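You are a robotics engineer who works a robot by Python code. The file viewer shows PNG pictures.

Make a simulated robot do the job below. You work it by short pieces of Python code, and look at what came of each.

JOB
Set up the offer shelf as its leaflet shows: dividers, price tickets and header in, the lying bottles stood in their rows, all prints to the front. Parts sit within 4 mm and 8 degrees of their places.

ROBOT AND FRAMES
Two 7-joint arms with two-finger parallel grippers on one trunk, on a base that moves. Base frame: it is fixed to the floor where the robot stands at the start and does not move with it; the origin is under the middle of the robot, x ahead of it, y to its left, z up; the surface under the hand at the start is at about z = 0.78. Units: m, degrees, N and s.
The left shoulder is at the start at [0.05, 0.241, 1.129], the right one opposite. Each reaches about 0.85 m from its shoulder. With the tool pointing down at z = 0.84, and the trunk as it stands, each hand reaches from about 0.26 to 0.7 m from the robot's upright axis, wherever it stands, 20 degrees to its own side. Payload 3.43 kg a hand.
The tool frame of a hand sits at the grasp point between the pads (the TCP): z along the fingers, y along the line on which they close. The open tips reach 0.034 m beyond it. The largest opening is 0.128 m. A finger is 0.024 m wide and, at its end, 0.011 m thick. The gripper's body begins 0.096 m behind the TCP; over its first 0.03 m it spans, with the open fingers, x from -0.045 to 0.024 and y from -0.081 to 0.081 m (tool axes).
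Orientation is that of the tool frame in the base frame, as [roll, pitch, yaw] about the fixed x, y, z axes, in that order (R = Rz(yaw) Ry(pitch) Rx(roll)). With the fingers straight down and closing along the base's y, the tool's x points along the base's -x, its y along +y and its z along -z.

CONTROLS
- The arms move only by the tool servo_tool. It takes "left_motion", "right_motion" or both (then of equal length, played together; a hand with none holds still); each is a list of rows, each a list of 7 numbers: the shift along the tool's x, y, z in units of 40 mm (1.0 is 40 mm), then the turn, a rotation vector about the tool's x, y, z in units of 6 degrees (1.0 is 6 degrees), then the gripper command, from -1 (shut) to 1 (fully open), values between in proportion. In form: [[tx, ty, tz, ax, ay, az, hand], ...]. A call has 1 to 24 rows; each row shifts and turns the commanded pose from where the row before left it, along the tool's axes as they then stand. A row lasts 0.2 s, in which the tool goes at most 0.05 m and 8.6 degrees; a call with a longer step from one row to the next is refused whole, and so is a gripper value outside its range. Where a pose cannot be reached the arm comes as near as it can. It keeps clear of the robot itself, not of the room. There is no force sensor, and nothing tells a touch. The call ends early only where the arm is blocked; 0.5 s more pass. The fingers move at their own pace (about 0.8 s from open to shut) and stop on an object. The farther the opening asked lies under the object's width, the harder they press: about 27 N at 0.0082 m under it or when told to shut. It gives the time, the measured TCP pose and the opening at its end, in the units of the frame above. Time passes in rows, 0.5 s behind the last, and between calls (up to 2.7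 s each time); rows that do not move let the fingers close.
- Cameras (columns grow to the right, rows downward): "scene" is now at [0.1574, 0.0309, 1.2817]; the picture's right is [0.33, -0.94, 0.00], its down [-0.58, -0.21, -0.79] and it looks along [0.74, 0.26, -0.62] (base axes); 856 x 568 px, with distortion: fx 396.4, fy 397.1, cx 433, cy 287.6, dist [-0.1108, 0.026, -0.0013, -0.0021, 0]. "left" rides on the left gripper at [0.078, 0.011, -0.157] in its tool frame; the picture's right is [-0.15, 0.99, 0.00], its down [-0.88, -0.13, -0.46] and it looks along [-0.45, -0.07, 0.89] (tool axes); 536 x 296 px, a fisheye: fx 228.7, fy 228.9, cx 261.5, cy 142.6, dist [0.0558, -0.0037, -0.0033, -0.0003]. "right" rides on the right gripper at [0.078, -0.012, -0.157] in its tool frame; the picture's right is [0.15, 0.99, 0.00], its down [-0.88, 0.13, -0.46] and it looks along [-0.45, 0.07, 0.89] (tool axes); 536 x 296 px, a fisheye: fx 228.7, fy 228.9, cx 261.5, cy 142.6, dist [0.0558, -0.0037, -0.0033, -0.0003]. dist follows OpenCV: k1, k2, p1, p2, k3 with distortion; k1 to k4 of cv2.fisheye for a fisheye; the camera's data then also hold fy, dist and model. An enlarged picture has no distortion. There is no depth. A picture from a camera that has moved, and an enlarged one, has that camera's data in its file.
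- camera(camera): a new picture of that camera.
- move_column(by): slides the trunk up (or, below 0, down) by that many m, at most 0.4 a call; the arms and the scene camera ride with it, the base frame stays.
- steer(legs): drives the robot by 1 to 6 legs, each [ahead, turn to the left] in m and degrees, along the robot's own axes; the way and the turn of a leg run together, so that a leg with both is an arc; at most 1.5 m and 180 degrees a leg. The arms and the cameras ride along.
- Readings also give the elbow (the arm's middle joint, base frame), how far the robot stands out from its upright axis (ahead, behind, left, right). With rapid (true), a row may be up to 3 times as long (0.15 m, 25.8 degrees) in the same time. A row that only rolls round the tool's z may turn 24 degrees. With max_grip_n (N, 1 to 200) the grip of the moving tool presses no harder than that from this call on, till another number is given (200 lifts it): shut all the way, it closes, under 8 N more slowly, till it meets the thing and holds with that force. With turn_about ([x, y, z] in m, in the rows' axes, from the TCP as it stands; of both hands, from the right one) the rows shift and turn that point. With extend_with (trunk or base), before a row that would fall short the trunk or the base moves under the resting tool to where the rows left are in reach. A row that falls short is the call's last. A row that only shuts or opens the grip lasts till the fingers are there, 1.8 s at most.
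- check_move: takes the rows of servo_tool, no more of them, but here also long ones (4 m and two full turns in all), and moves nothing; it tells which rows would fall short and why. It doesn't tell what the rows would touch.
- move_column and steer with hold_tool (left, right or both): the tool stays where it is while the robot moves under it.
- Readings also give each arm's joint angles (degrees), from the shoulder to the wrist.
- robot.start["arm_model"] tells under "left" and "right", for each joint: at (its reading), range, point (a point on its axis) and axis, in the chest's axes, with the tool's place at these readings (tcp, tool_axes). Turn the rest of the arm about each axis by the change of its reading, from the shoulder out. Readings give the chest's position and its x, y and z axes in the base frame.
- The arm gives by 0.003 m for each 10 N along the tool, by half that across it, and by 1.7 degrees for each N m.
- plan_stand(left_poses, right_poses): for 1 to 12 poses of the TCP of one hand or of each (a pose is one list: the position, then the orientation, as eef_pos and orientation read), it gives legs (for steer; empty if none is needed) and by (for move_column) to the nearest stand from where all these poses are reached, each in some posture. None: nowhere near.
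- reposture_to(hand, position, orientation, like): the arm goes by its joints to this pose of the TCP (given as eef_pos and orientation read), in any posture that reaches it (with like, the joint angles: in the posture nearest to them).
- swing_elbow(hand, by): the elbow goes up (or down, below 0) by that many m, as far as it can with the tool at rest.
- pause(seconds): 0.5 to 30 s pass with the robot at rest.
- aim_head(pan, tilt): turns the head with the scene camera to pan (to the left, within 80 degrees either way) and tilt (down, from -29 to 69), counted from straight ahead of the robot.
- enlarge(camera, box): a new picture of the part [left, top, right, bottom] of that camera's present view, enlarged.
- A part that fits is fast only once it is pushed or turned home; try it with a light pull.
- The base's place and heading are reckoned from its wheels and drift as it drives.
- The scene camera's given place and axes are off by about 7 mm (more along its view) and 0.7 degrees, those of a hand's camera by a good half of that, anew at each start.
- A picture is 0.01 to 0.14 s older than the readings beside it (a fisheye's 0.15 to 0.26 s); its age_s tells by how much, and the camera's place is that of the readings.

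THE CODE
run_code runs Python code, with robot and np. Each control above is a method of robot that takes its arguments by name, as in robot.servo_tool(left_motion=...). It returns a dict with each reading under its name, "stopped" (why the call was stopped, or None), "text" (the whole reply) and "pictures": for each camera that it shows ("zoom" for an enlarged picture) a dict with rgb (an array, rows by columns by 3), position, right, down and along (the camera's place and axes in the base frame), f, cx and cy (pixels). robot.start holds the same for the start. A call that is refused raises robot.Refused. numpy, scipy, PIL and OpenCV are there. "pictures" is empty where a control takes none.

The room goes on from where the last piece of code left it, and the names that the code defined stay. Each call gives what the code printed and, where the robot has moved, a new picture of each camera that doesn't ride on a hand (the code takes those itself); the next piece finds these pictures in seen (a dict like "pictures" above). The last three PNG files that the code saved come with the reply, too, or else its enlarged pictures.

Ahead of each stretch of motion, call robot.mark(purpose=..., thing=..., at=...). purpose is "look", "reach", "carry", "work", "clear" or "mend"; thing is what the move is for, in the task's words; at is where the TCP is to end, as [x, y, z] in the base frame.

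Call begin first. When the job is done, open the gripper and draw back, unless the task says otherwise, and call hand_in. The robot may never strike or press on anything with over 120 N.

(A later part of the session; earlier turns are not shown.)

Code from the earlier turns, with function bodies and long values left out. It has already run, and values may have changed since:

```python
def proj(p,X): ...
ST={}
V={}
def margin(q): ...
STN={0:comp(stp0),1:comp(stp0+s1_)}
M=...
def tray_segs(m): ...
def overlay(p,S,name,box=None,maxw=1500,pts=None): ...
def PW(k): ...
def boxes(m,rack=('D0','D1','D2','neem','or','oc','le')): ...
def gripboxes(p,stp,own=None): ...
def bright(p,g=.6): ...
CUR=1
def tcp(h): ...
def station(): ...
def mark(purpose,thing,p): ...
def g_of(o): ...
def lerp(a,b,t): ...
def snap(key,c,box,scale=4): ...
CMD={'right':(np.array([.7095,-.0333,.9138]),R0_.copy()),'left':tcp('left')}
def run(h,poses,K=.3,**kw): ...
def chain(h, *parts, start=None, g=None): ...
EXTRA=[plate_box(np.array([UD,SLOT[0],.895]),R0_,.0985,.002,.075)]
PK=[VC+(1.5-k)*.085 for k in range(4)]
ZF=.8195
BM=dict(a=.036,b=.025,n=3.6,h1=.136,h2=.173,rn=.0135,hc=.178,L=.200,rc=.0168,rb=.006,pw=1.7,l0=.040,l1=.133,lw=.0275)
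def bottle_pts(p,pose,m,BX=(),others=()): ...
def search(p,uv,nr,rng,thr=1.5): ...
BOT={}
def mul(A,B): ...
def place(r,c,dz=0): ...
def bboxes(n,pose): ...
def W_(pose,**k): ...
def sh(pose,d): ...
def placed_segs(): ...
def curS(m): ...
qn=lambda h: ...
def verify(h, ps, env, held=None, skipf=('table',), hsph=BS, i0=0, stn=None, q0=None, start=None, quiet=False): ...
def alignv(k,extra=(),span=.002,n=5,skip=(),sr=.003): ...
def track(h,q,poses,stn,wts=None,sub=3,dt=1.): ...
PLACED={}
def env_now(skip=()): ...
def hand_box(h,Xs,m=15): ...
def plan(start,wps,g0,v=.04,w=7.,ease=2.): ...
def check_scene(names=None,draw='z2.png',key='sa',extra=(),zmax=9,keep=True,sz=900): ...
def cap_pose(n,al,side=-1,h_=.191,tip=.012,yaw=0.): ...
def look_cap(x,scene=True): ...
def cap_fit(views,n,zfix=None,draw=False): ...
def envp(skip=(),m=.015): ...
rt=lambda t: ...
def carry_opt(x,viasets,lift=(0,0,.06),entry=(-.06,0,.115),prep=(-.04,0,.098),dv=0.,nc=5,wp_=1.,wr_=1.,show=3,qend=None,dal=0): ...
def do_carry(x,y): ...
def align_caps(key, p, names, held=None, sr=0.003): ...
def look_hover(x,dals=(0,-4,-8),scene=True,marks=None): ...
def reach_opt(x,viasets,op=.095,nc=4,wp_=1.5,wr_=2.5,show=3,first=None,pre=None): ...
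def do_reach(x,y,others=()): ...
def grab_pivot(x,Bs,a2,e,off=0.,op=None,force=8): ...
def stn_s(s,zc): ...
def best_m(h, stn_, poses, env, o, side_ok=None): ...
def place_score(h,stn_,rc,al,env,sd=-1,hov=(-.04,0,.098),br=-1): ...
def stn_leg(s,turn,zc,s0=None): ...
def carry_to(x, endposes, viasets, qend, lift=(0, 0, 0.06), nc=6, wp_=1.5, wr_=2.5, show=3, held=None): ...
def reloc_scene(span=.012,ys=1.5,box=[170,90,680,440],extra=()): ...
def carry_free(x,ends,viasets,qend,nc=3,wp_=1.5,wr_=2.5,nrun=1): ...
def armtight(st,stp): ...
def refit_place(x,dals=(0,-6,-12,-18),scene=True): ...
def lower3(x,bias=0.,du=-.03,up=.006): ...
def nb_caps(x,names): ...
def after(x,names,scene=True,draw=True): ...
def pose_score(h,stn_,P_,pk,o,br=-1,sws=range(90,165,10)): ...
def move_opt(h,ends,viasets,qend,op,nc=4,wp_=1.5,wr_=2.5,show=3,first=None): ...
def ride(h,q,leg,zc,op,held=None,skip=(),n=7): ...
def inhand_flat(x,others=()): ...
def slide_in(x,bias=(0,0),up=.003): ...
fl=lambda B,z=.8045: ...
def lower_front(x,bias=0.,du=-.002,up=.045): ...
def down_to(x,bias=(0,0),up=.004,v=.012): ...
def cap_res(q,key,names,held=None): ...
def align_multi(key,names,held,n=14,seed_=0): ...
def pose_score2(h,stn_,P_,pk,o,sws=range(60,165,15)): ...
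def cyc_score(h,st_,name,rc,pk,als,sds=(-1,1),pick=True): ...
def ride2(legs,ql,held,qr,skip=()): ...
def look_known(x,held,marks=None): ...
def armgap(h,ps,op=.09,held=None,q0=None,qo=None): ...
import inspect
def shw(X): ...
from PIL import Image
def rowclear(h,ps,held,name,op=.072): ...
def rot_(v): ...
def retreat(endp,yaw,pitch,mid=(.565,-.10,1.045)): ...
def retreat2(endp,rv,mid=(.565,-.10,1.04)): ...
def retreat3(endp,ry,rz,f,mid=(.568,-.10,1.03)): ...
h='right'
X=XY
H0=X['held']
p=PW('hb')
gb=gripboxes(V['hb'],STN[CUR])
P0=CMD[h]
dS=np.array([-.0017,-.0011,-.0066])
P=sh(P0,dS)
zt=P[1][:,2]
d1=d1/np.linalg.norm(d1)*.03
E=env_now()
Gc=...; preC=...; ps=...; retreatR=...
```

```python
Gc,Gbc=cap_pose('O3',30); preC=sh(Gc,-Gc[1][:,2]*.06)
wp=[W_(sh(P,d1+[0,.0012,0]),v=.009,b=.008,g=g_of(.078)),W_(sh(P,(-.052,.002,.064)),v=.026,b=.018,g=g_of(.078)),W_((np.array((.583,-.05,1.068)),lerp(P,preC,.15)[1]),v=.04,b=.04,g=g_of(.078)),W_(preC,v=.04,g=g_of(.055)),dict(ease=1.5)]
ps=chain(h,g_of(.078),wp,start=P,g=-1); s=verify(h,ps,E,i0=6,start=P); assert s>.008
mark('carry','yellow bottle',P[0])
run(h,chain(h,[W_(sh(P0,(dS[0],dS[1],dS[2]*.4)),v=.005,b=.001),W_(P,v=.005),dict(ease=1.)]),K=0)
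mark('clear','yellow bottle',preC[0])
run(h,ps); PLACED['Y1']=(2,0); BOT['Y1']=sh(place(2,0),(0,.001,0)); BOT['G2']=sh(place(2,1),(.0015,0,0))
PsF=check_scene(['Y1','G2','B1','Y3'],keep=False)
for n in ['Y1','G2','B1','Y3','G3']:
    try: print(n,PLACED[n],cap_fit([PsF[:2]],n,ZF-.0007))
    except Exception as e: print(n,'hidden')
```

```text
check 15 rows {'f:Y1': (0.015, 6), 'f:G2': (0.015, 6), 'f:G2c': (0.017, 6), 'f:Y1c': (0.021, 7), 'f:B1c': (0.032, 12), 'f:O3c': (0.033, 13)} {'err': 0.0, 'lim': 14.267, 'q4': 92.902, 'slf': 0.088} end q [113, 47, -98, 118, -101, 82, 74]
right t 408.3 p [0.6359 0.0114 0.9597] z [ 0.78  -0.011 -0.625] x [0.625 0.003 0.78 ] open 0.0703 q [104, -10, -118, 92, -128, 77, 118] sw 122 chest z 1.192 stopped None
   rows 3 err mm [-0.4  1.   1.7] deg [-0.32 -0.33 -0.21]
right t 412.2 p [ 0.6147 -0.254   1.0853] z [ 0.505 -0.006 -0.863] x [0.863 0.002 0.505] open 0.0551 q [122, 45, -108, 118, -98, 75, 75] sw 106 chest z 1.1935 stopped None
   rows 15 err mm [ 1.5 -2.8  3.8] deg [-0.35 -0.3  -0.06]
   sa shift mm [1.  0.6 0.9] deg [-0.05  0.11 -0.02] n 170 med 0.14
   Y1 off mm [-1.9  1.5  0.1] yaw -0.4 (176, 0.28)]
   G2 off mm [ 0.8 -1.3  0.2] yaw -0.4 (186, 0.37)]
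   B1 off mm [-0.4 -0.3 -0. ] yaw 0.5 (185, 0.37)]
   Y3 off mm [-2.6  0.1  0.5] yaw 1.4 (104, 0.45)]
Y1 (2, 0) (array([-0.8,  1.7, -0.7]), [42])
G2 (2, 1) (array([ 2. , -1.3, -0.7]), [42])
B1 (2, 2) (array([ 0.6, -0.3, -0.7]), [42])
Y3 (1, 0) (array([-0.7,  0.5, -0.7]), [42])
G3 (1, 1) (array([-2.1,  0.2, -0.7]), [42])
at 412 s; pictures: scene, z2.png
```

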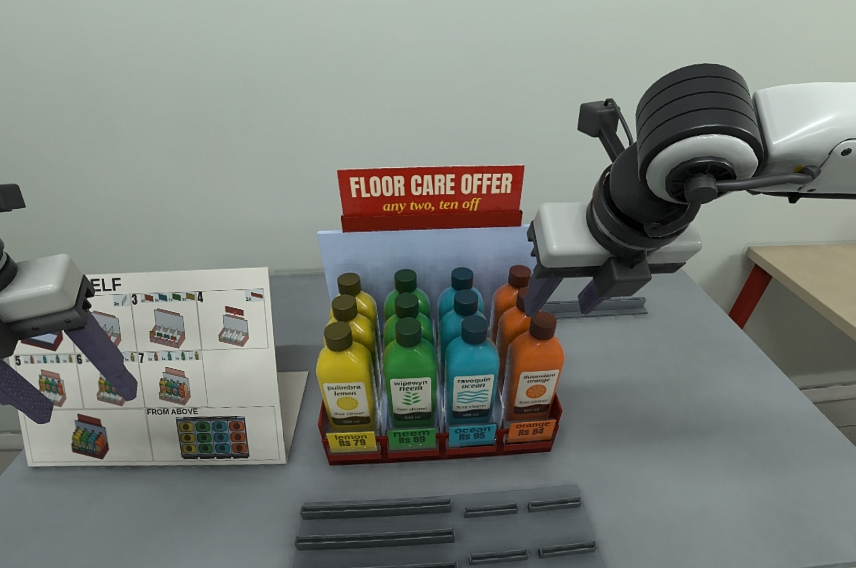

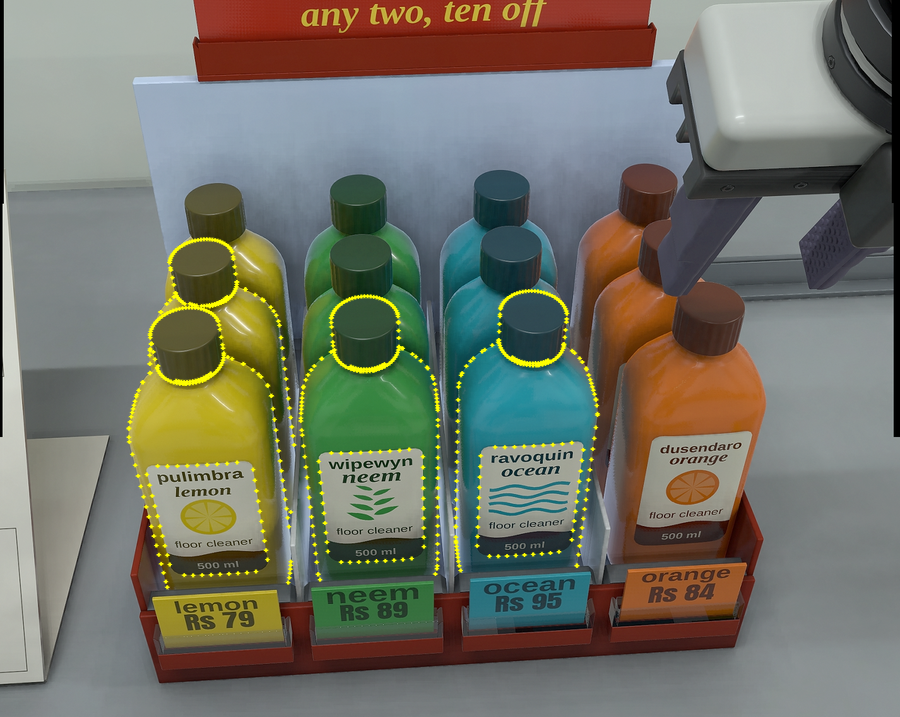

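```python
for n,d_ in dict(Y1=(-.8,1.7),G2=(1.8,-1.3)).items(): BOT[n]=sh(place(*PLACED[n]),(d_[0]/1e3,d_[1]/1e3,0))
snap('ha',h,[60,0,470,225],3); Pr=align_caps('ha',alignv('ha',span=.003,n=7),[n for n in PLACED if n!='O3']); vs=[(Pr,gripboxes(V['ha'],STN[CUR])+boxes(M,())+EXTRA)]
for n in PLACED:
    try: print(n,PLACED[n],cap_fit(vs,n,ZF-.0007))
    except Exception as e: print(n,'hidden')
print('seen',Pr['tool'][0],Pr['tool'][1][:,2],'read',tcp(h)[0],'cmd',CMD[h][0])
Image.fromarray(bright(Pr,.75)['rgb']).save('z1.png')
```

```text
   ha shift mm [-0.   1.5 -0.1] deg [0.12 0.04 0.12] n 97 med 0.23
   caps: shift mm [ 0.2  0.1 -0.1] deg [ 0.03  0.05 -0.03] [('G1', 43, np.float64(0.15)), ('B3', 44, np.float64(0.12)), ('Y2', 42, np.float64(0.15)), ('O1', 44, np.float64(0.09)), ('Y3', 43, np.float64(0.11)), ('B2', 45, np.float64(0.15)), ('G3', 44, np.float64(0.1)), ('O2', 46, np.float64(0.2)), ('G2', 43, np.float64(0.21)), ('B1', 47, np.float64(0.21)), ('Y1', 43, np.float64(0.34))] edges 0.27
G1 (0, 1) (array([ 0.9,  1. , -0.7]), [43])
B3 (0, 2) (array([-0.1,  1.3, -0.7]), [44])
Y2 (0, 0) (array([-2.5, -0.2, -0.7]), [42])
O1 (0, 3) (array([ 0.7, -2.1, -0.7]), [44])
Y3 (1, 0) (array([-0.9,  0.4, -0.7]), [43])
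B2 (1, 2) (array([-0. ,  3.2, -0.7]), [45])
G3 (1, 1) (array([-2.4,  0.3, -0.7]), [45])
O2 (1, 3) (array([-0.3, -1. , -0.7]), [46])
O3 (2, 3) (array([ 1.3, -5.7, -0.7]), [54])
G2 (2, 1) (array([ 1.5, -1.3, -0.7]), [43])
B1 (2, 2) (array([ 0.2, -0.4, -0.7]), [47])
Y1 (2, 0) (array([-1.2,  1.7, -0.7]), [43])
seen [ 0.6148 -0.2523  1.0852] [ 0.5032 -0.0027 -0.8642] read [ 0.6147 -0.254   1.0853] cmd [ 0.6136 -0.252   1.0826]
at 412 s; pictures: z1.png
```

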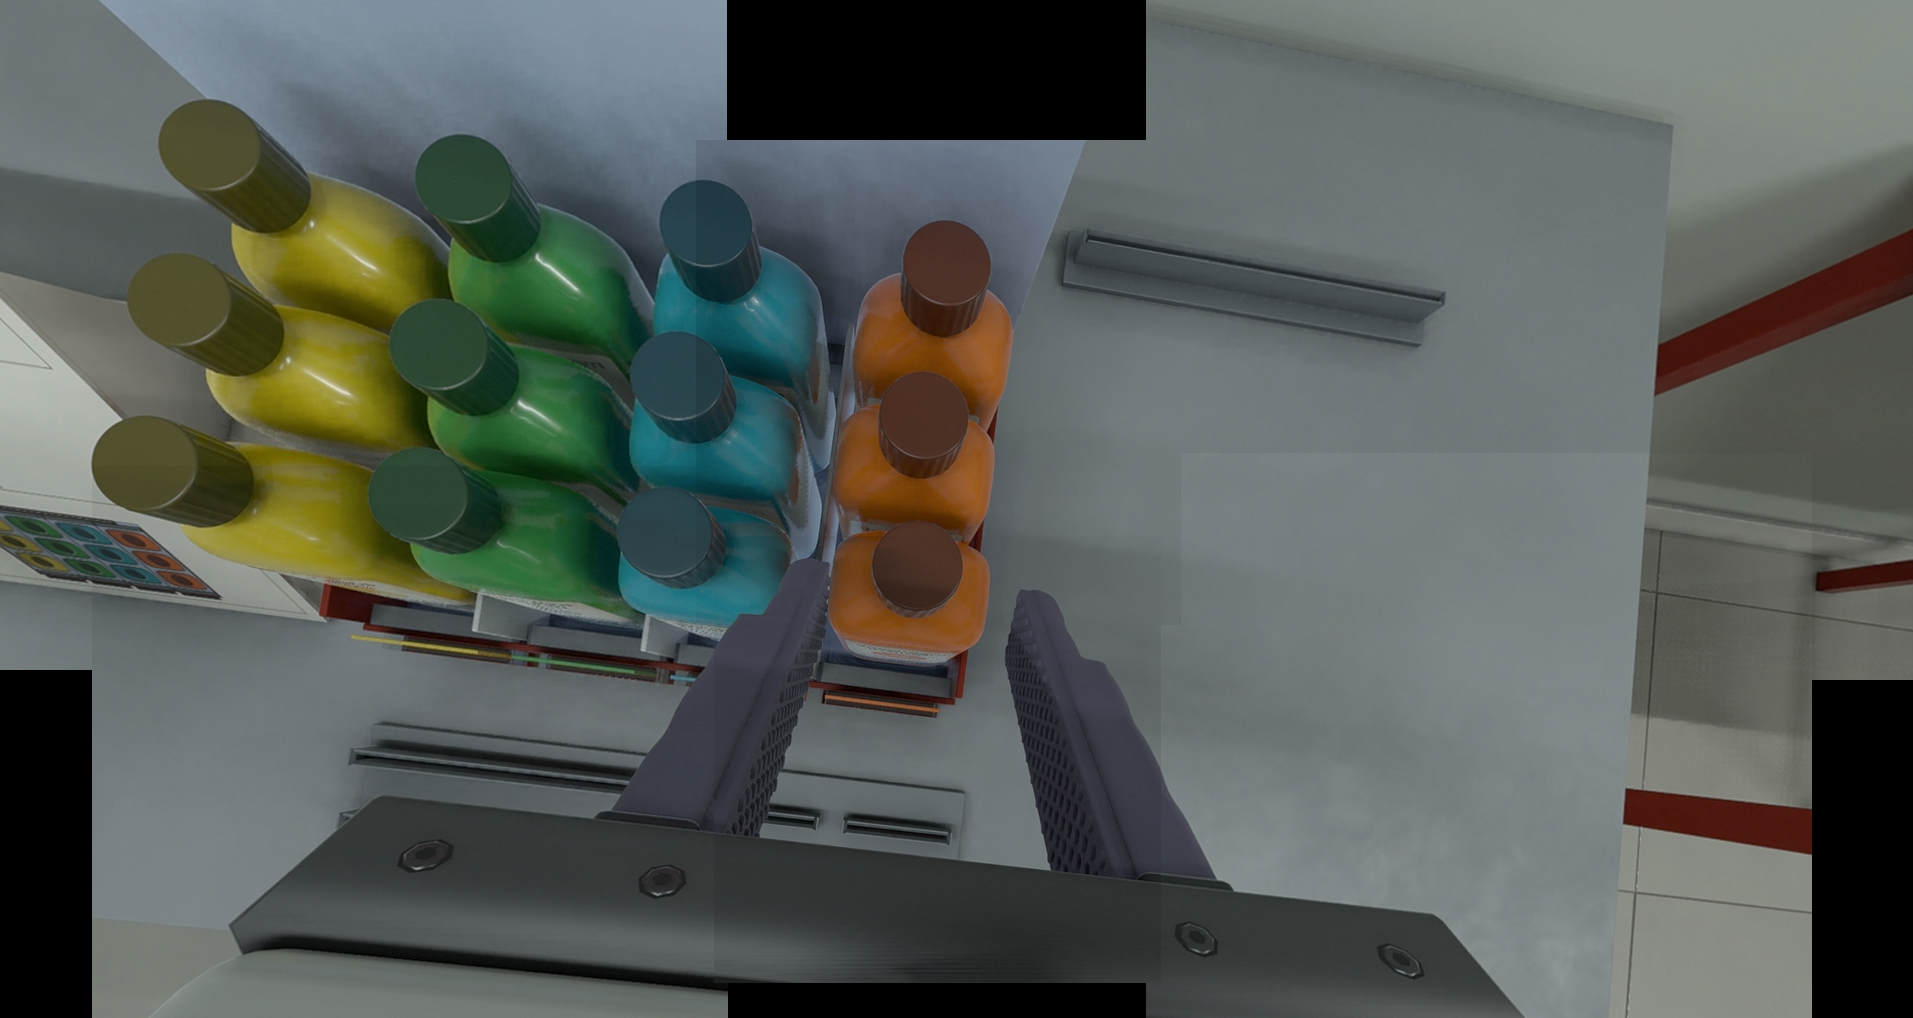

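```python
BOT['O3']=sh(place(2,3),(.0013,-.0057,0)); Gc,Gbc=cap_pose('O3',30)
XT=dict(h='right',name='O3',rc=(2,3))
seen_t=Pr['tool']; tgt=(CMD[h][0]+.65*(Gc[0]-seen_t[0])+.35*(Gc[0]-CMD[h][0])+[0,.0006,0],Gc[1])
ps=chain(h,[W_(tgt,v=.02),dict(ease=1.5)],-1)
s=verify(h,[(p_,R,g_of(.055)) for p_,R,g in ps],env_now(('O3',))); print(tgt[0],Gc[0]); assert s>.015
mark('mend','orange bottle',Gc[0]+[-.0013,.0057,0])
run(h,ps,K=0); look_cap(XT); print('tool seen',XT['tool'][0],'read',tcp(h)[0],'cmd',CMD[h][0],'Gc',Gc[0])
```

```text
check 6 rows {'f:O2c': (0.026, 5), 'f:B1': (0.03, 5), 'f:B1c': (0.03, 5), 'f:O2': (0.036, 5), 'f:B2': (0.042, 4), 'f:B2c': (0.045, 5)} {'err': 0.0, 'lim': 26.334, 'q4': 113.553, 'slf': 0.181} end q [115, 43, -112, 114, -105, 69, 76]
[ 0.6426 -0.2504  1.0279] [ 0.6433 -0.2512  1.0296]
right t 414.8 p [ 0.6439 -0.2507  1.029 ] z [ 0.501 -0.008 -0.865] x [0.865 0.001 0.502] open 0.0325 q [114, 42, -111, 113, -105, 70, 76] sw 107 chest z 1.1935 stopped None
   rows 6 err mm [ 1.3 -0.2  1.1] deg [-0.43 -0.1  -0.21]
   ha shift mm [-2.   1.7 -0.7] deg [ 0.04  0.14 -0.09] n 44 med 0.18
   sa shift mm [0.9 0.5 0.9] deg [-0.04  0.1  -0.  ] n 170 med 0.15
  bottom minus place mm [ 1.  -5.5  0.5] cap [-0.6 -3.4  0.5] turn [-0.62 -0.48  0.76]
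tool seen [ 0.6419 -0.249   1.0283] read [ 0.6439 -0.2507  1.029 ] cmd [ 0.6426 -0.2504  1.0279] Gc [ 0.6433 -0.2512  1.0296]
at 415 s; pictures: scene, z1.png
```

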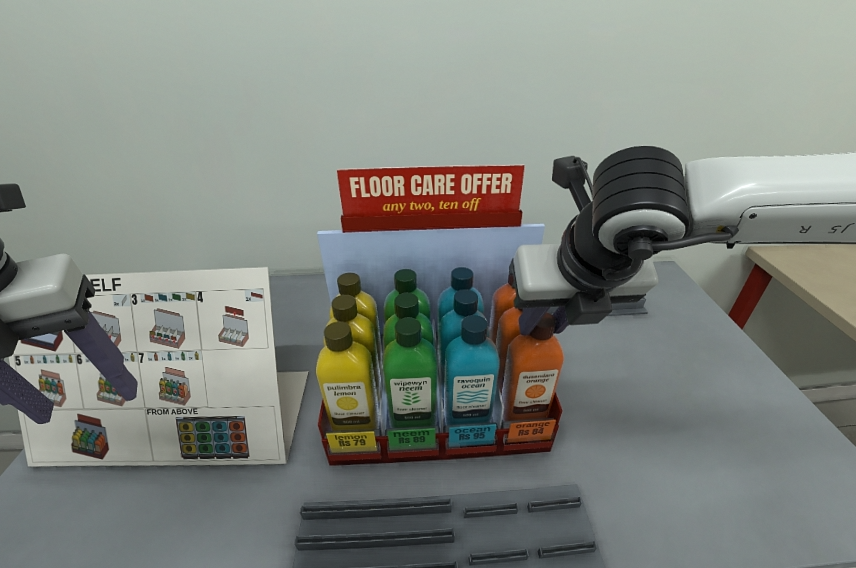

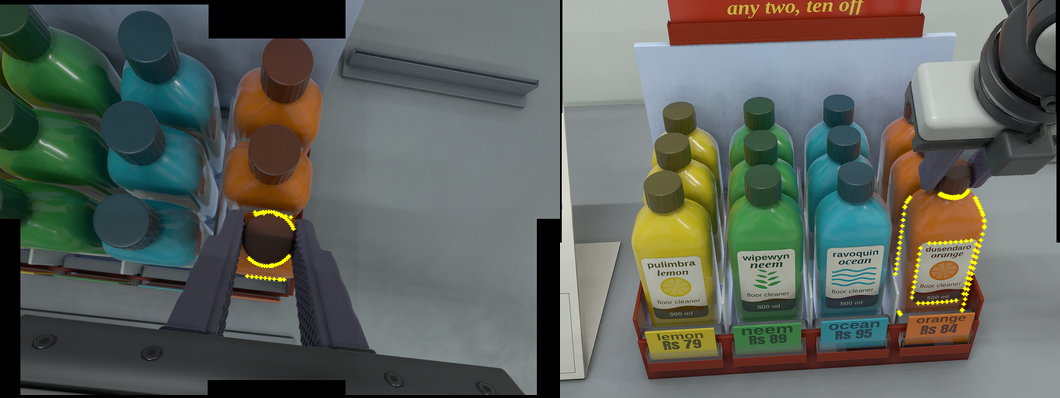

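```python
p=CMD[h]; dR=rot_([.45,0,0])
ps=chain(h,[W_((p[0]+[0,0.0005,.0048],p[1]),v=.004,b=.001),W_((p[0]+[0,.0038,.0048],dR@p[1]),v=.004),dict(ease=1.)])
run(h,ps,K=0); look_cap(XT); print('tool seen',XT['tool'][0],'read',tcp(h)[0],'cmd',CMD[h][0])
```

```text
right t 415.9 p [ 0.6431 -0.2445  1.0344] z [ 0.502 -0.003 -0.865] x [ 0.865 -0.002  0.502] open 0.0325 q [114, 42, -111, 113, -105, 70, 76] sw 107 chest z 1.1935 stopped None
   rows 3 err mm [0.5 2.1 1.7] deg [-0.54 -0.1  -0.21]
   ha shift mm [-1.2  0.5 -0.6] deg [0.04 0.07 0.02] n 48 med 0.17
   sa shift mm [0.9 0.4 0.8] deg [-0.04  0.1  -0.01] n 169 med 0.15
  bottom minus place mm [1.1 1.5 3.9] cap [-0.4  1.7  3.9] turn [-0.06 -0.44  0.73]
tool seen [ 0.6419 -0.244   1.0338] read [ 0.6431 -0.2445  1.0344] cmd [ 0.6426 -0.2466  1.0327]
at 416 s; pictures: scene, z1.png
```

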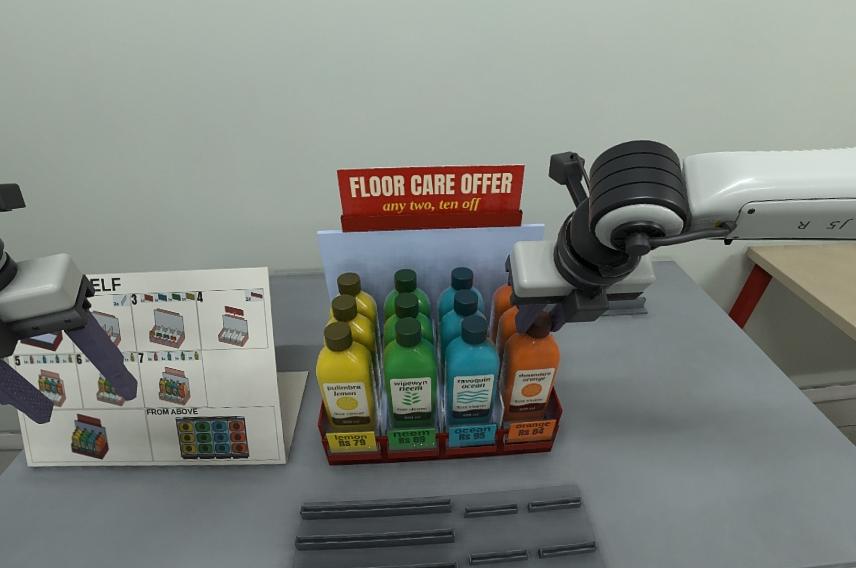

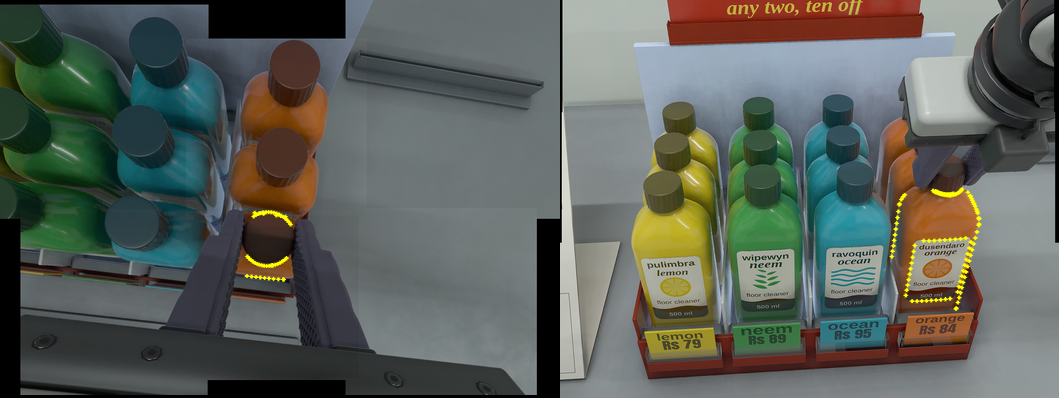

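```python
P0=CMD[h]; P=sh(P0,(-.0004,-.0012,-.0050)); BOT['O3']=place(2,3)
endR=(np.array([.545,-.37,1.10]),rot_([0,0,-10])@rot_([0,18,0])@P[1])
ps=chain(h,g_of(.06),[W_(sh(P,-P[1][:,2]*.06),v=.02,b=.02),W_(endR,v=.04),dict(ease=1.5)],start=P,g=-1)
s=verify(h,ps,env_now(),i0=4,start=P); s2=verify(h,ps,env_now(('O3',)),i0=1,start=P); assert s>.005 and s2>.015
run(h,chain(h,[W_(P,v=.004),dict(ease=1.)]),K=0)
mark('clear','orange bottle',endR[0])
run(h,ps)
PsF=check_scene(keep=False,sz=1100)
for n in PLACED:
    d_,k_=cap_fit([PsF[:2]],n,ZF-.0007); print(n,PLACED[n],d_[:2],'r %.1f'%np.hypot(*d_[:2]),k_)
```

```text
check 9 rows {'f:O3c': (0.023, 4), 'f:B1c': (0.04, 4), 'f:O2c': (0.06, 4), 'f:O3': (0.066, 4), 'f:B1': (0.069, 4), 'f:B2c': (0.071, 4)} {'err': 0.0, 'lim': 23.163, 'q4': 113.716, 'slf': 0.182} end q [127, 63, -107, 116, -79, 92, 63]
 check 9 rows {'f:B1c': (0.026, 2), 'f:B1': (0.029, 1), 'f:O2c': (0.029, 1), 'f:O2': (0.037, 1), 'f:B2': (0.042, 1), 'f:B2c': (0.042, 1)} {'err': 0.0, 'lim': 23.163, 'q4': 113.716, 'slf': 0.182} end q [127, 63, -107, 116, -79, 92, 63]
right t 417.1 p [ 0.6427 -0.245   1.0302] z [ 0.505 -0.004 -0.863] x [ 0.863 -0.004  0.505] open 0.0325 q [115, 42, -112, 114, -105, 70, 77] sw 108 chest z 1.192 stopped None
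   rows 3 err mm [0.6 2.8 2.5] deg [-0.54 -0.3  -0.31]
right t 420.2 p [ 0.5437 -0.3673  1.1014] z [ 0.214 -0.033 -0.976] x [ 0.961 -0.171  0.216] open 0.0594 q [127, 63, -106, 116, -79, 92, 64] sw 95 chest z 1.1921 stopped None
   rows 9 err mm [-1.3  2.7  1.4] deg [-0.22 -0.47  0.14]
   sa shift mm [0.3 0.2 0.4] deg [-0.01  0.04 -0.  ] n 201 med 0.16
   G1 off mm [-1.   1.1  0.3] yaw 1.0 (113, 0.46)]
   B3 off mm [-1.9  1.5  0.3] yaw -0.2 (105, 0.37)]
   Y2 off mm [-4.6 -0.4  0.4] yaw 1.2 (101, 0.39)]
   O1 off mm [-0.9 -1.6  0.2] yaw -0.3 (79, 0.29)]
   Y3 off mm [-3.  -0.   0.6] yaw 1.7 (111, 0.51)]
   B2 off mm [-2.   3.5  0.5] yaw -0.3 (108, 0.64)]
   G3 off mm [-3.9  0.1  0.4] yaw 1.0 (99, 0.35)]
   O2 off mm [-2.2 -0.3  0.4] yaw -0.5 (86, 0.41)]
   O3 off mm [-0.5  1.  -0. ] yaw 0.8 (161, 0.35)]
   G2 off mm [ 0.7 -1.4  0.1] yaw -0.4 (186, 0.33)]
   B1 off mm [-0.4 -0.4 -0.2] yaw 0.5 (183, 0.38)]
   Y1 off mm [-1.9  1.5 -0. ] yaw -0.4 (175, 0.33)]
G1 (0, 1) [0.8 1.2] r 1.4 [42]
B3 (0, 2) [-0.2  1.3] r 1.3 [42]
Y2 (0, 0) [-2.7  0. ] r 2.7 [41]
O1 (0, 3) [ 0.7 -2.2] r 2.3 [41]
Y3 (1, 0) [-0.8  0.4] r 0.9 [42]
B2 (1, 2) [-0.2  3.2] r 3.2 [42]
G3 (1, 1) [-2.3  0.2] r 2.3 [42]
O2 (1, 3) [-0.5 -0.9] r 1.0 [42]
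O3 (2, 3) [0.3 0.7] r 0.8 [42]
G2 (2, 1) [ 1.8 -1.4] r 2.3 [42]
B1 (2, 2) [ 0.3 -0.3] r 0.4 [42]
Y1 (2, 0) [-1.   1.6] r 1.9 [42]
at 420 s; pictures: scene, z2.png
```

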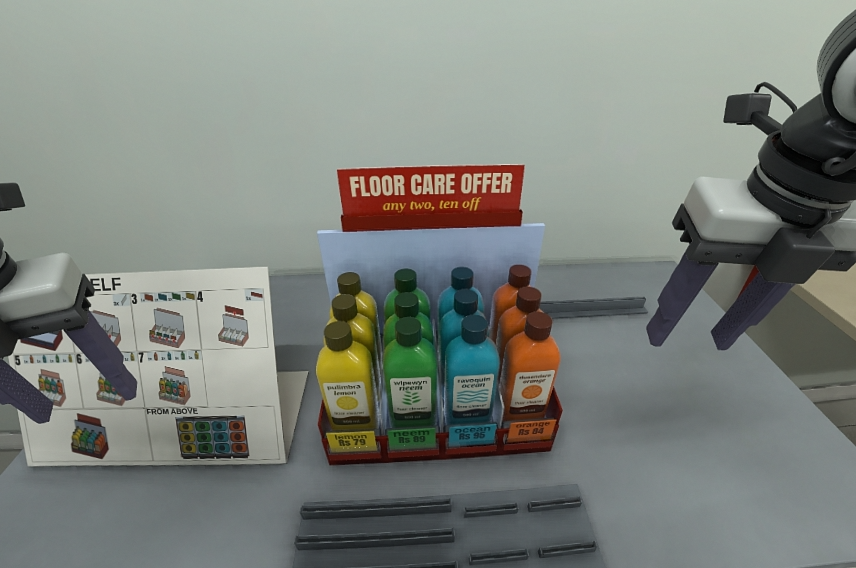

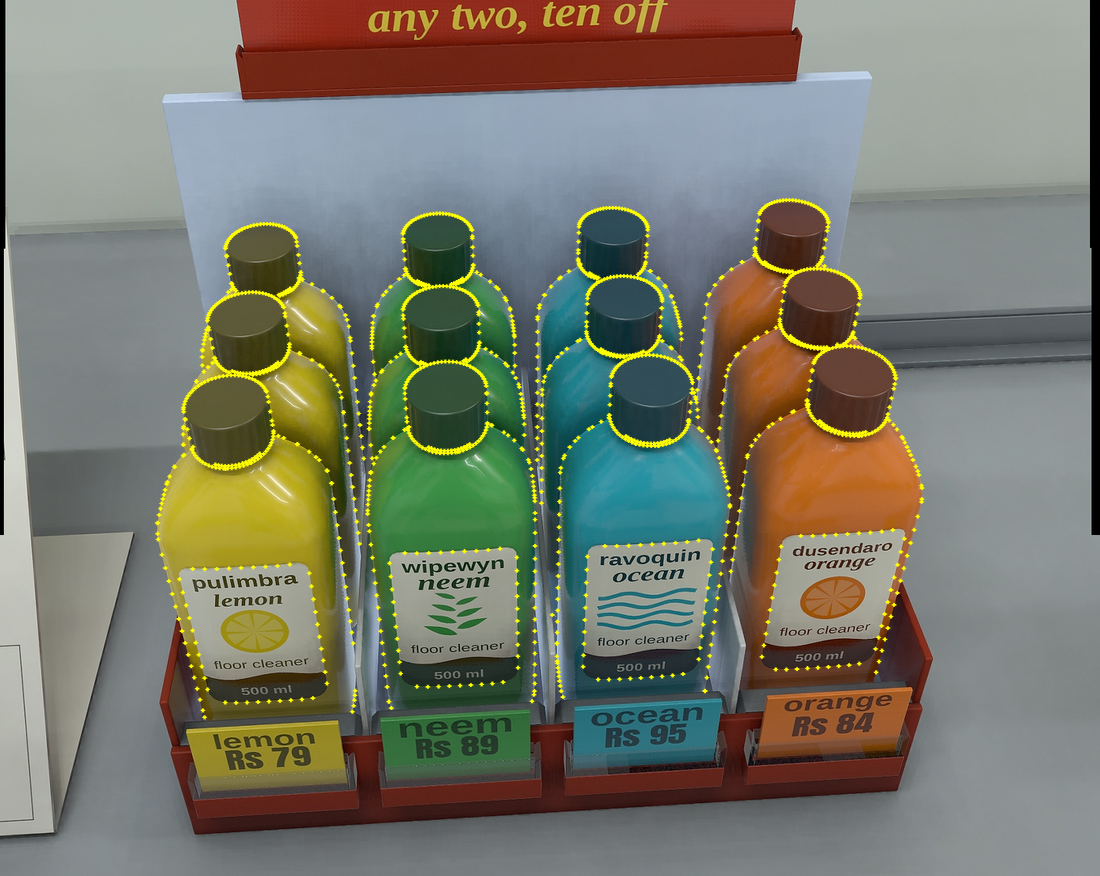

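```python
vs=[PsF[:2]]
for hh,key in (('right','ha'),('left','hb')):
    try:
        snap(key,hh,hand_box(hh,[np.array((u,v,z)) for u in(.6,.81) for v in(.055,-.29) for z in(.8,1.03)]),3)
        Pv=alignv(key,span=.004,n=9); vs.append((Pv,gripboxes(V[key],STN[CUR])+boxes(M,())+EXTRA))
    except Exception as e: print(hh,'no view',e)
for n in PLACED:
    o_=[]
    for sub,zf in ((vs,None),(vs[:2],None),(vs[1:2],ZF-.0007)):
        try: d_,k_=cap_fit(sub,n,zf); o_.append((d_.tolist(),k_))
        except Exception as e: o_.append('hidden')
    print(n,o_)
a=robot.enlarge(camera='scene',box=[300,150,580,480])['pictures']['zoom']['rgb']; Image.fromarray(a).save('z1.png')
b=robot.enlarge(camera='scene',box=[20,395,290,470])['pictures']['zoom']['rgb']; Image.fromarray(b).save('z2.png')
c=robot.camera(camera='right')['pictures']['right']['rgb']; d=robot.camera(camera='left')['pictures']['left']['rgb']; Image.fromarray(np.hstack([d,c])).resize((1608,444)).save('z3.png')
```

```text
ha shift mm [-0.5  1.1  0.1] deg [ 0.01  0.17 -0.01] n 116 med 0.27
   hb shift mm [1.4 1.4 0.7] deg [-0.12  0.05 -0.02] n 95 med 0.25
G1 [([1.4, 1.2, -1.1], [42]), ([1.4, 1.2, -1.1], [42]), 'hidden']
B3 [([1.9, 1.0, -2.0], [43]), ([1.9, 1.0, -2.0], [43]), 'hidden']
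Y2 [([-5.2, -0.5, 0.9], [41]), ([-5.2, -0.5, 0.9], [41]), 'hidden']
O1 [([-1.1, -1.6, 0.4], [42]), ([-1.1, -1.6, 0.4], [42]), 'hidden']
Y3 [([-3.9, -0.2, 1.5], [42]), ([-3.9, -0.2, 1.5], [42]), 'hidden']
B2 [([-0.5, 3.3, -0.4], [42, 43]), ([-0.5, 3.3, -0.4], [42, 43]), ([-0.3, 3.6, -0.7], [43])]
G3 [([-6.5, 0.1, 2.3], [42]), ([-6.5, 0.1, 2.3], [42]), 'hidden']
O2 [([-0.5, -0.8, -0.5], [42, 41]), ([-0.5, -0.8, -0.5], [42, 41]), ([-0.4, -0.6, -0.7], [41])]
O3 [([0.1, 0.9, -0.4], [42, 45]), ([0.1, 0.9, -0.4], [42, 45]), ([0.2, 1.0, -0.7], [45])]
G2 [([1.3, -1.4, -0.3], [42, 16]), ([1.3, -1.4, -0.3], [42, 16]), ([1.3, -1.3, -0.7], [16])]
B1 [([0.1, -0.3, -0.5], [42, 43]), ([0.1, -0.3, -0.5], [42, 43]), ([0.1, -0.1, -0.7], [43])]
Y1 [([-4.3, 0.7, 2.1], [42]), ([-4.3, 0.7, 2.1], [42]), 'hidden']
at 420 s; pictures: z1.png, z2.png, z3.png
```

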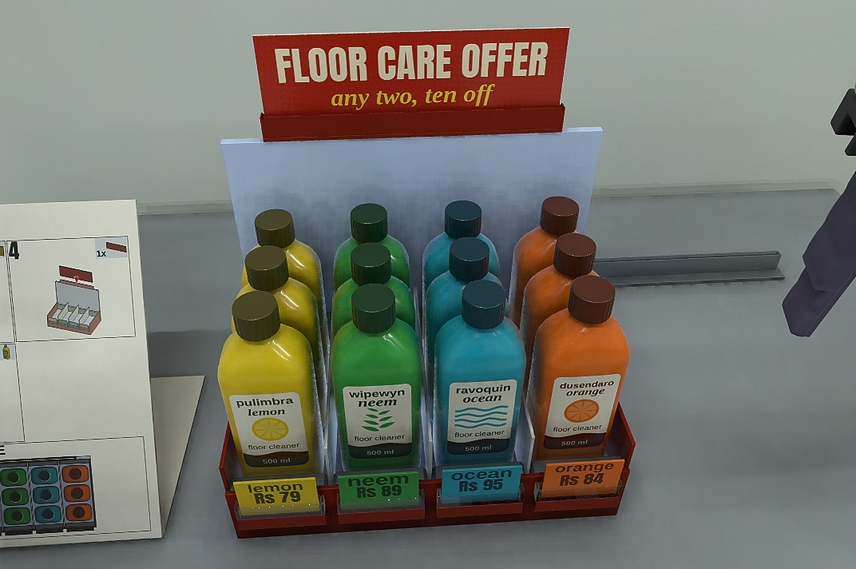

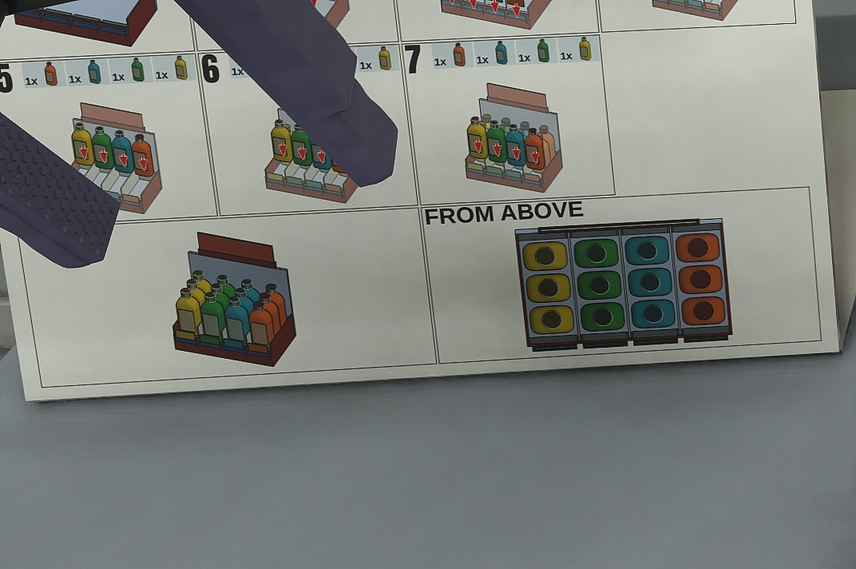

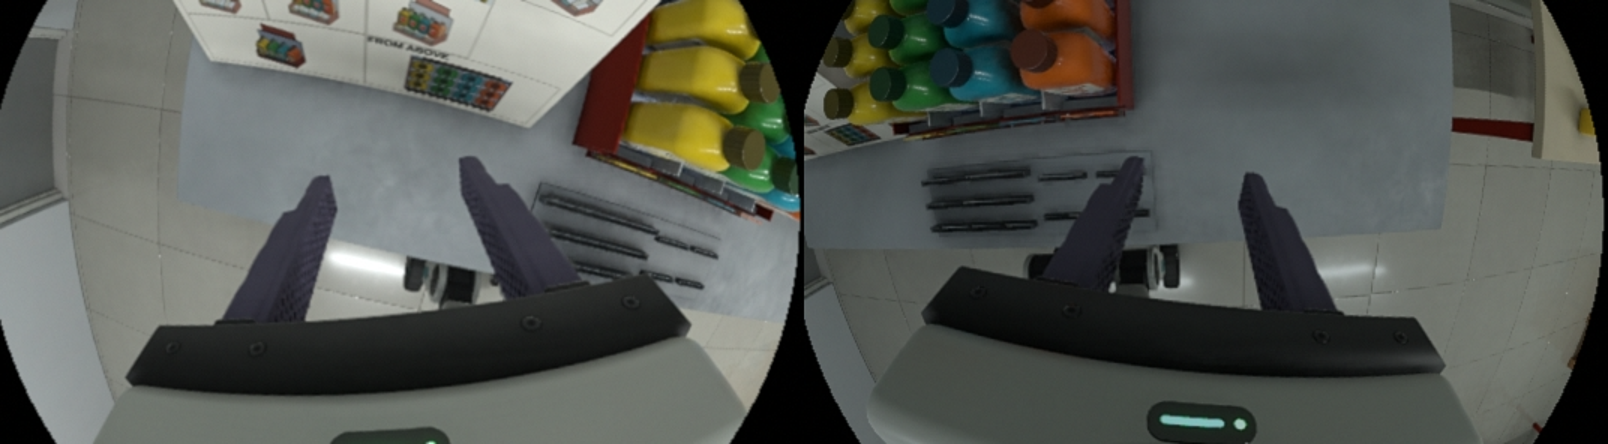

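```python
print({k:(round(float(v),4) if np.ndim(v)==0 else np.round(v,4).tolist()) for k,v in M.items()})
Ps=PsF[0]
def edge_v(p,a,b,n=25,rng=2.5):
    # signed v offset (mm) of the picture's edge from the model line a-b
    Xs=np.linspace(a,b,n); uv=proj(p,Xs); dv=proj(p,Xs+[0,.001,0])-uv; t=uv[-1]-uv[0]; t/=np.linalg.norm(t); nr=np.tile([-t[1],t[0]],(n,1)); k=(dv*nr).sum(1)
    e,ok=search(p,uv,nr,max(3,abs(k.mean())*rng)); r=((e-uv)*nr).sum(1)/k
    return round(float(np.median(r[ok])),2),round(float(np.std(r[ok])),2),int(ok.sum())
S_=curS(M); print(type(S_), len(S_)); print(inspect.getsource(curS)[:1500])
```

```text
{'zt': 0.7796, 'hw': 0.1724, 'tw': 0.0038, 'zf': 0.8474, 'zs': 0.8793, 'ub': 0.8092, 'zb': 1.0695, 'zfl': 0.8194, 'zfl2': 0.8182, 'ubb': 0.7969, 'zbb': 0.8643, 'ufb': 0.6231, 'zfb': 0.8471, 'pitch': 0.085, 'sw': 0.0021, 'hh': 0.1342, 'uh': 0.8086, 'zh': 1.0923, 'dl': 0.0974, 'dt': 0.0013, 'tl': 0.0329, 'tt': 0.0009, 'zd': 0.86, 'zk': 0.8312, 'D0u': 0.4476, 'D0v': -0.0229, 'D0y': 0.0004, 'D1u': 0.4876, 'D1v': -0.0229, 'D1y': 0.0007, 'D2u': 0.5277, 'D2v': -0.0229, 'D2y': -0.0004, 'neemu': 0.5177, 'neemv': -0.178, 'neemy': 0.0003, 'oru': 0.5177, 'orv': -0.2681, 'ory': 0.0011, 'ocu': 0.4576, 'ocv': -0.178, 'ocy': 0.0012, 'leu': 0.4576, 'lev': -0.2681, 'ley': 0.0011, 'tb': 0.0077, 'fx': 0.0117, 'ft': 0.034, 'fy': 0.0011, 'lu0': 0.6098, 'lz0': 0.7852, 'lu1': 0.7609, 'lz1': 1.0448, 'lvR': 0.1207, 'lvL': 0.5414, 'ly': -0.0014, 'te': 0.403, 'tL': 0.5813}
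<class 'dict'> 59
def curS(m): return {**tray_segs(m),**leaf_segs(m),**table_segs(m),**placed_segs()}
at 420 s; pictures: none, as the robot has not moved
```

```python
for k,s_ in {**tray_segs(M),**placed_segs()}.items():
    a,b=np.array(s_[0],float),np.array(s_[1],float)
    if abs(a[1]-b[1])<1e-4:
        try: print(k,a.round(4),b.round(4),edge_v(Ps,a+(b-a)*.1,a+(b-a)*.9))
        except Exception as e: print(k,'-')
print(PK)
```

```text
fvL [0.607  0.0544 0.7796] [0.607  0.0544 0.8474] (-0.1, 0.01, 25)
stoL [0.6108 0.0544 0.8793] [0.8092 0.0544 0.8793] (0.19, 1.1, 18)
stiL [0.6108 0.0506 0.8793] [0.8092 0.0506 0.8793] (0.59, 1.42, 14)
flL [0.6231 0.0506 0.8182] [0.7969 0.0506 0.8194] (-0.34, 1.32, 11)
bwvL [0.8092 0.0544 0.8893] [0.8092 0.0544 1.0695] (0.02, 0.41, 25)
hvL [0.8086 0.0162 1.0715] [0.8086 0.0162 1.0923] (-0.07, 0.01, 25)
fvR [ 0.607  -0.2904  0.7796] [ 0.607  -0.2904  0.8474] (0.14, 0.01, 25)
stoR [ 0.6108 -0.2904  0.8793] [ 0.8092 -0.2904  0.8793] (-0.01, 0.9, 13)
stiR [ 0.6108 -0.2866  0.8793] [ 0.8092 -0.2866  0.8793] (-0.27, 0.79, 11)
flR [ 0.6231 -0.2866  0.8182] [ 0.7969 -0.2866  0.8194] (-0.06, 1.32, 12)
bwvR [ 0.8092 -0.2904  0.8893] [ 0.8092 -0.2904  1.0695] (0.11, 0.34, 20)
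hvR [ 0.8086 -0.2522  1.0715] [ 0.8086 -0.2522  1.0923] (0.14, 0.01, 25)
bs0L [ 0.7969 -0.0309  0.8214] [ 0.7969 -0.0309  0.8593] (2.28, 1.4, 25)
bs0R [ 0.7969 -0.0351  0.8214] [ 0.7969 -0.0351  0.8593] (0.09, 1.13, 24)
bs1L [ 0.7969 -0.1159  0.8214] [ 0.7969 -0.1159  0.8593] (-1.47, 0.62, 25)
bs1R [ 0.7969 -0.1201  0.8214] [ 0.7969 -0.1201  0.8593] (-0.32, 1.04, 25)
bs2L [ 0.7969 -0.2009  0.8214] [ 0.7969 -0.2009  0.8593] (-1.89, 1.32, 24)
bs2R [ 0.7969 -0.2051  0.8214] [ 0.7969 -0.2051  0.8593] (0.31, 1.15, 23)
d0t1 [ 0.612  -0.0316  0.8945] [ 0.807  -0.0316  0.8945] (-0.21, 0.8, 25)
d0t-1 [ 0.612  -0.0344  0.8945] [ 0.807  -0.0344  0.8945] (0.16, 0.98, 25)
d1t1 [ 0.612  -0.1166  0.8945] [ 0.807  -0.1166  0.8945] (0.1, 0.83, 25)
d1t-1 [ 0.612  -0.1194  0.8945] [ 0.807  -0.1194  0.8945] (-0.25, 0.39, 25)
d2t1 [ 0.612  -0.2016  0.8945] [ 0.807  -0.2016  0.8945] (-0.12, 1.2, 20)
d2t-1 [ 0.612  -0.2044  0.8945] [ 0.807  -0.2044  0.8945] (0.06, 1.4, 22)
[0.009500000000000008, -0.07549999999999998, -0.1605, -0.2455]
at 420 s; pictures: none, as the robot has not moved
```

```python
def edge_z(p,a,b,n=25,rng=3.):
    Xs=np.linspace(a,b,n); uv=proj(p,Xs); dv=proj(p,Xs+[0,0,.001])-uv; t=uv[-1]-uv[0]; t/=np.linalg.norm(t); nr=np.tile([-t[1],t[0]],(n,1)); k=(dv*nr).sum(1)
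    e,ok=search(p,uv,nr,max(3,abs(k.mean())*rng)); r=((e-uv)*nr).sum(1)/k
    return round(float(np.median(r[ok])),2),round(float(np.std(r[ok])),2),int(ok.sum())
print(list(placed_segs()))
snap('sb','scene',[305,155,575,475],4); Pq=alignv('sb',[b for q in BOT.values() for b in bboxes('n',q).values()])
overlay(bright(Pq,.85),placed_segs(),'z1.png',None,1000)
a=robot.enlarge(camera='scene',box=[312,385,572,475])['pictures']['zoom']['rgb']; Image.fromarray(a).save('z2.png')
print(ST['left_opening'],ST['right_opening'])
```

```text
['d0t1', 'd0t-1', 'd1t1', 'd1t-1', 'd2t1', 'd2t-1', 'k0t1', 'k0t-1', 'k1t1', 'k1t-1', 'k2t1', 'k2t-1', 'k3t1', 'k3t-1']
   sb shift mm [0.2 0.2 0.5] deg [-0.01  0.04 -0.  ] n 179 med 0.15
0.0741 0.0594
at 420 s; pictures: z1.png, z2.png
```

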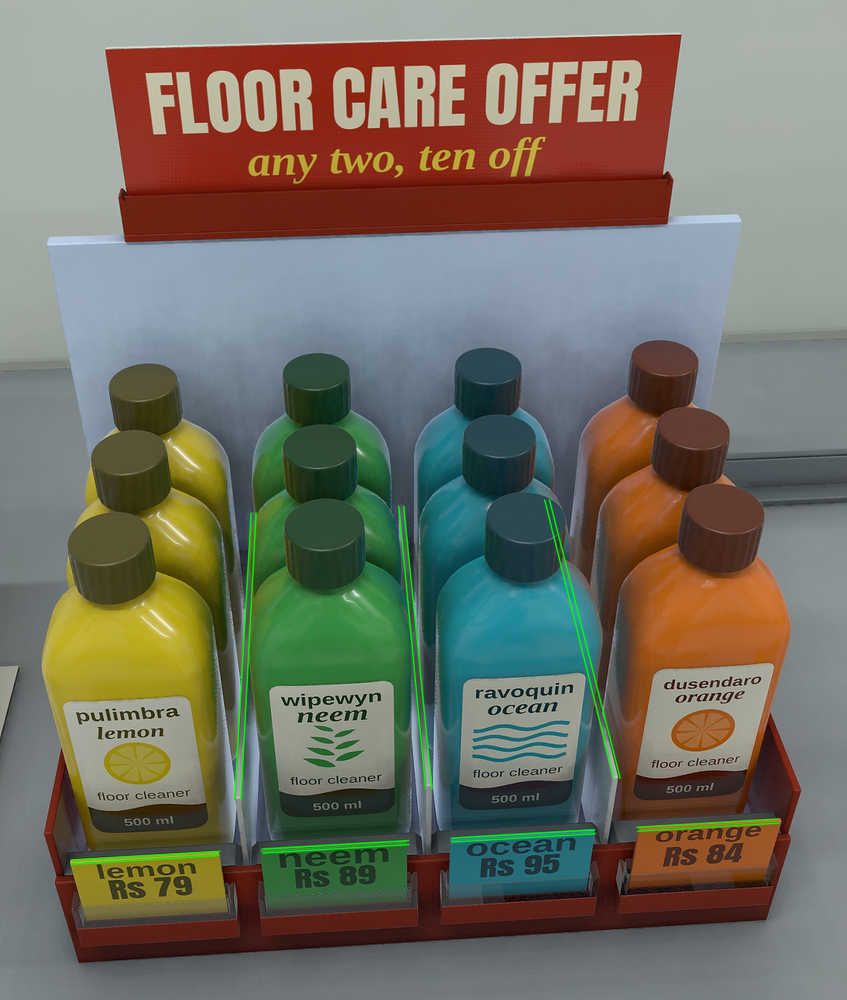

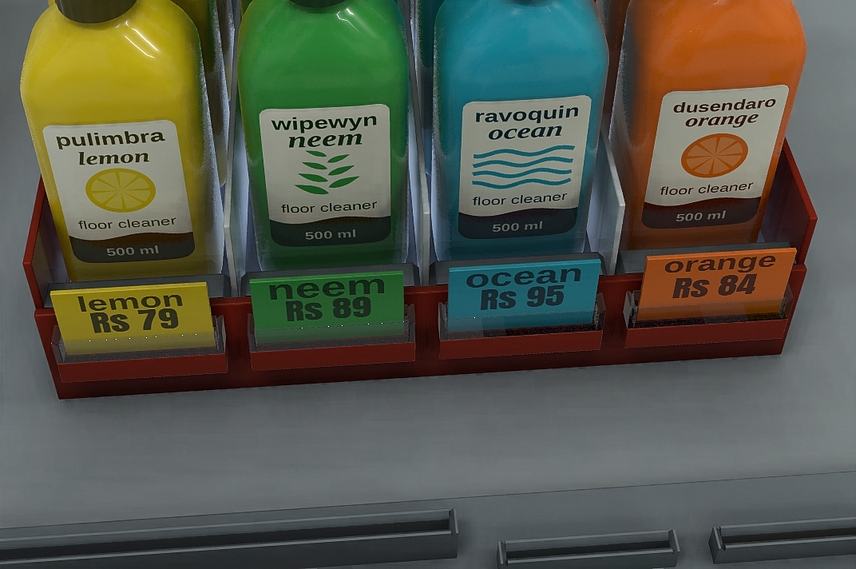

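Request:
hand_in()

```text
Handed in.
```

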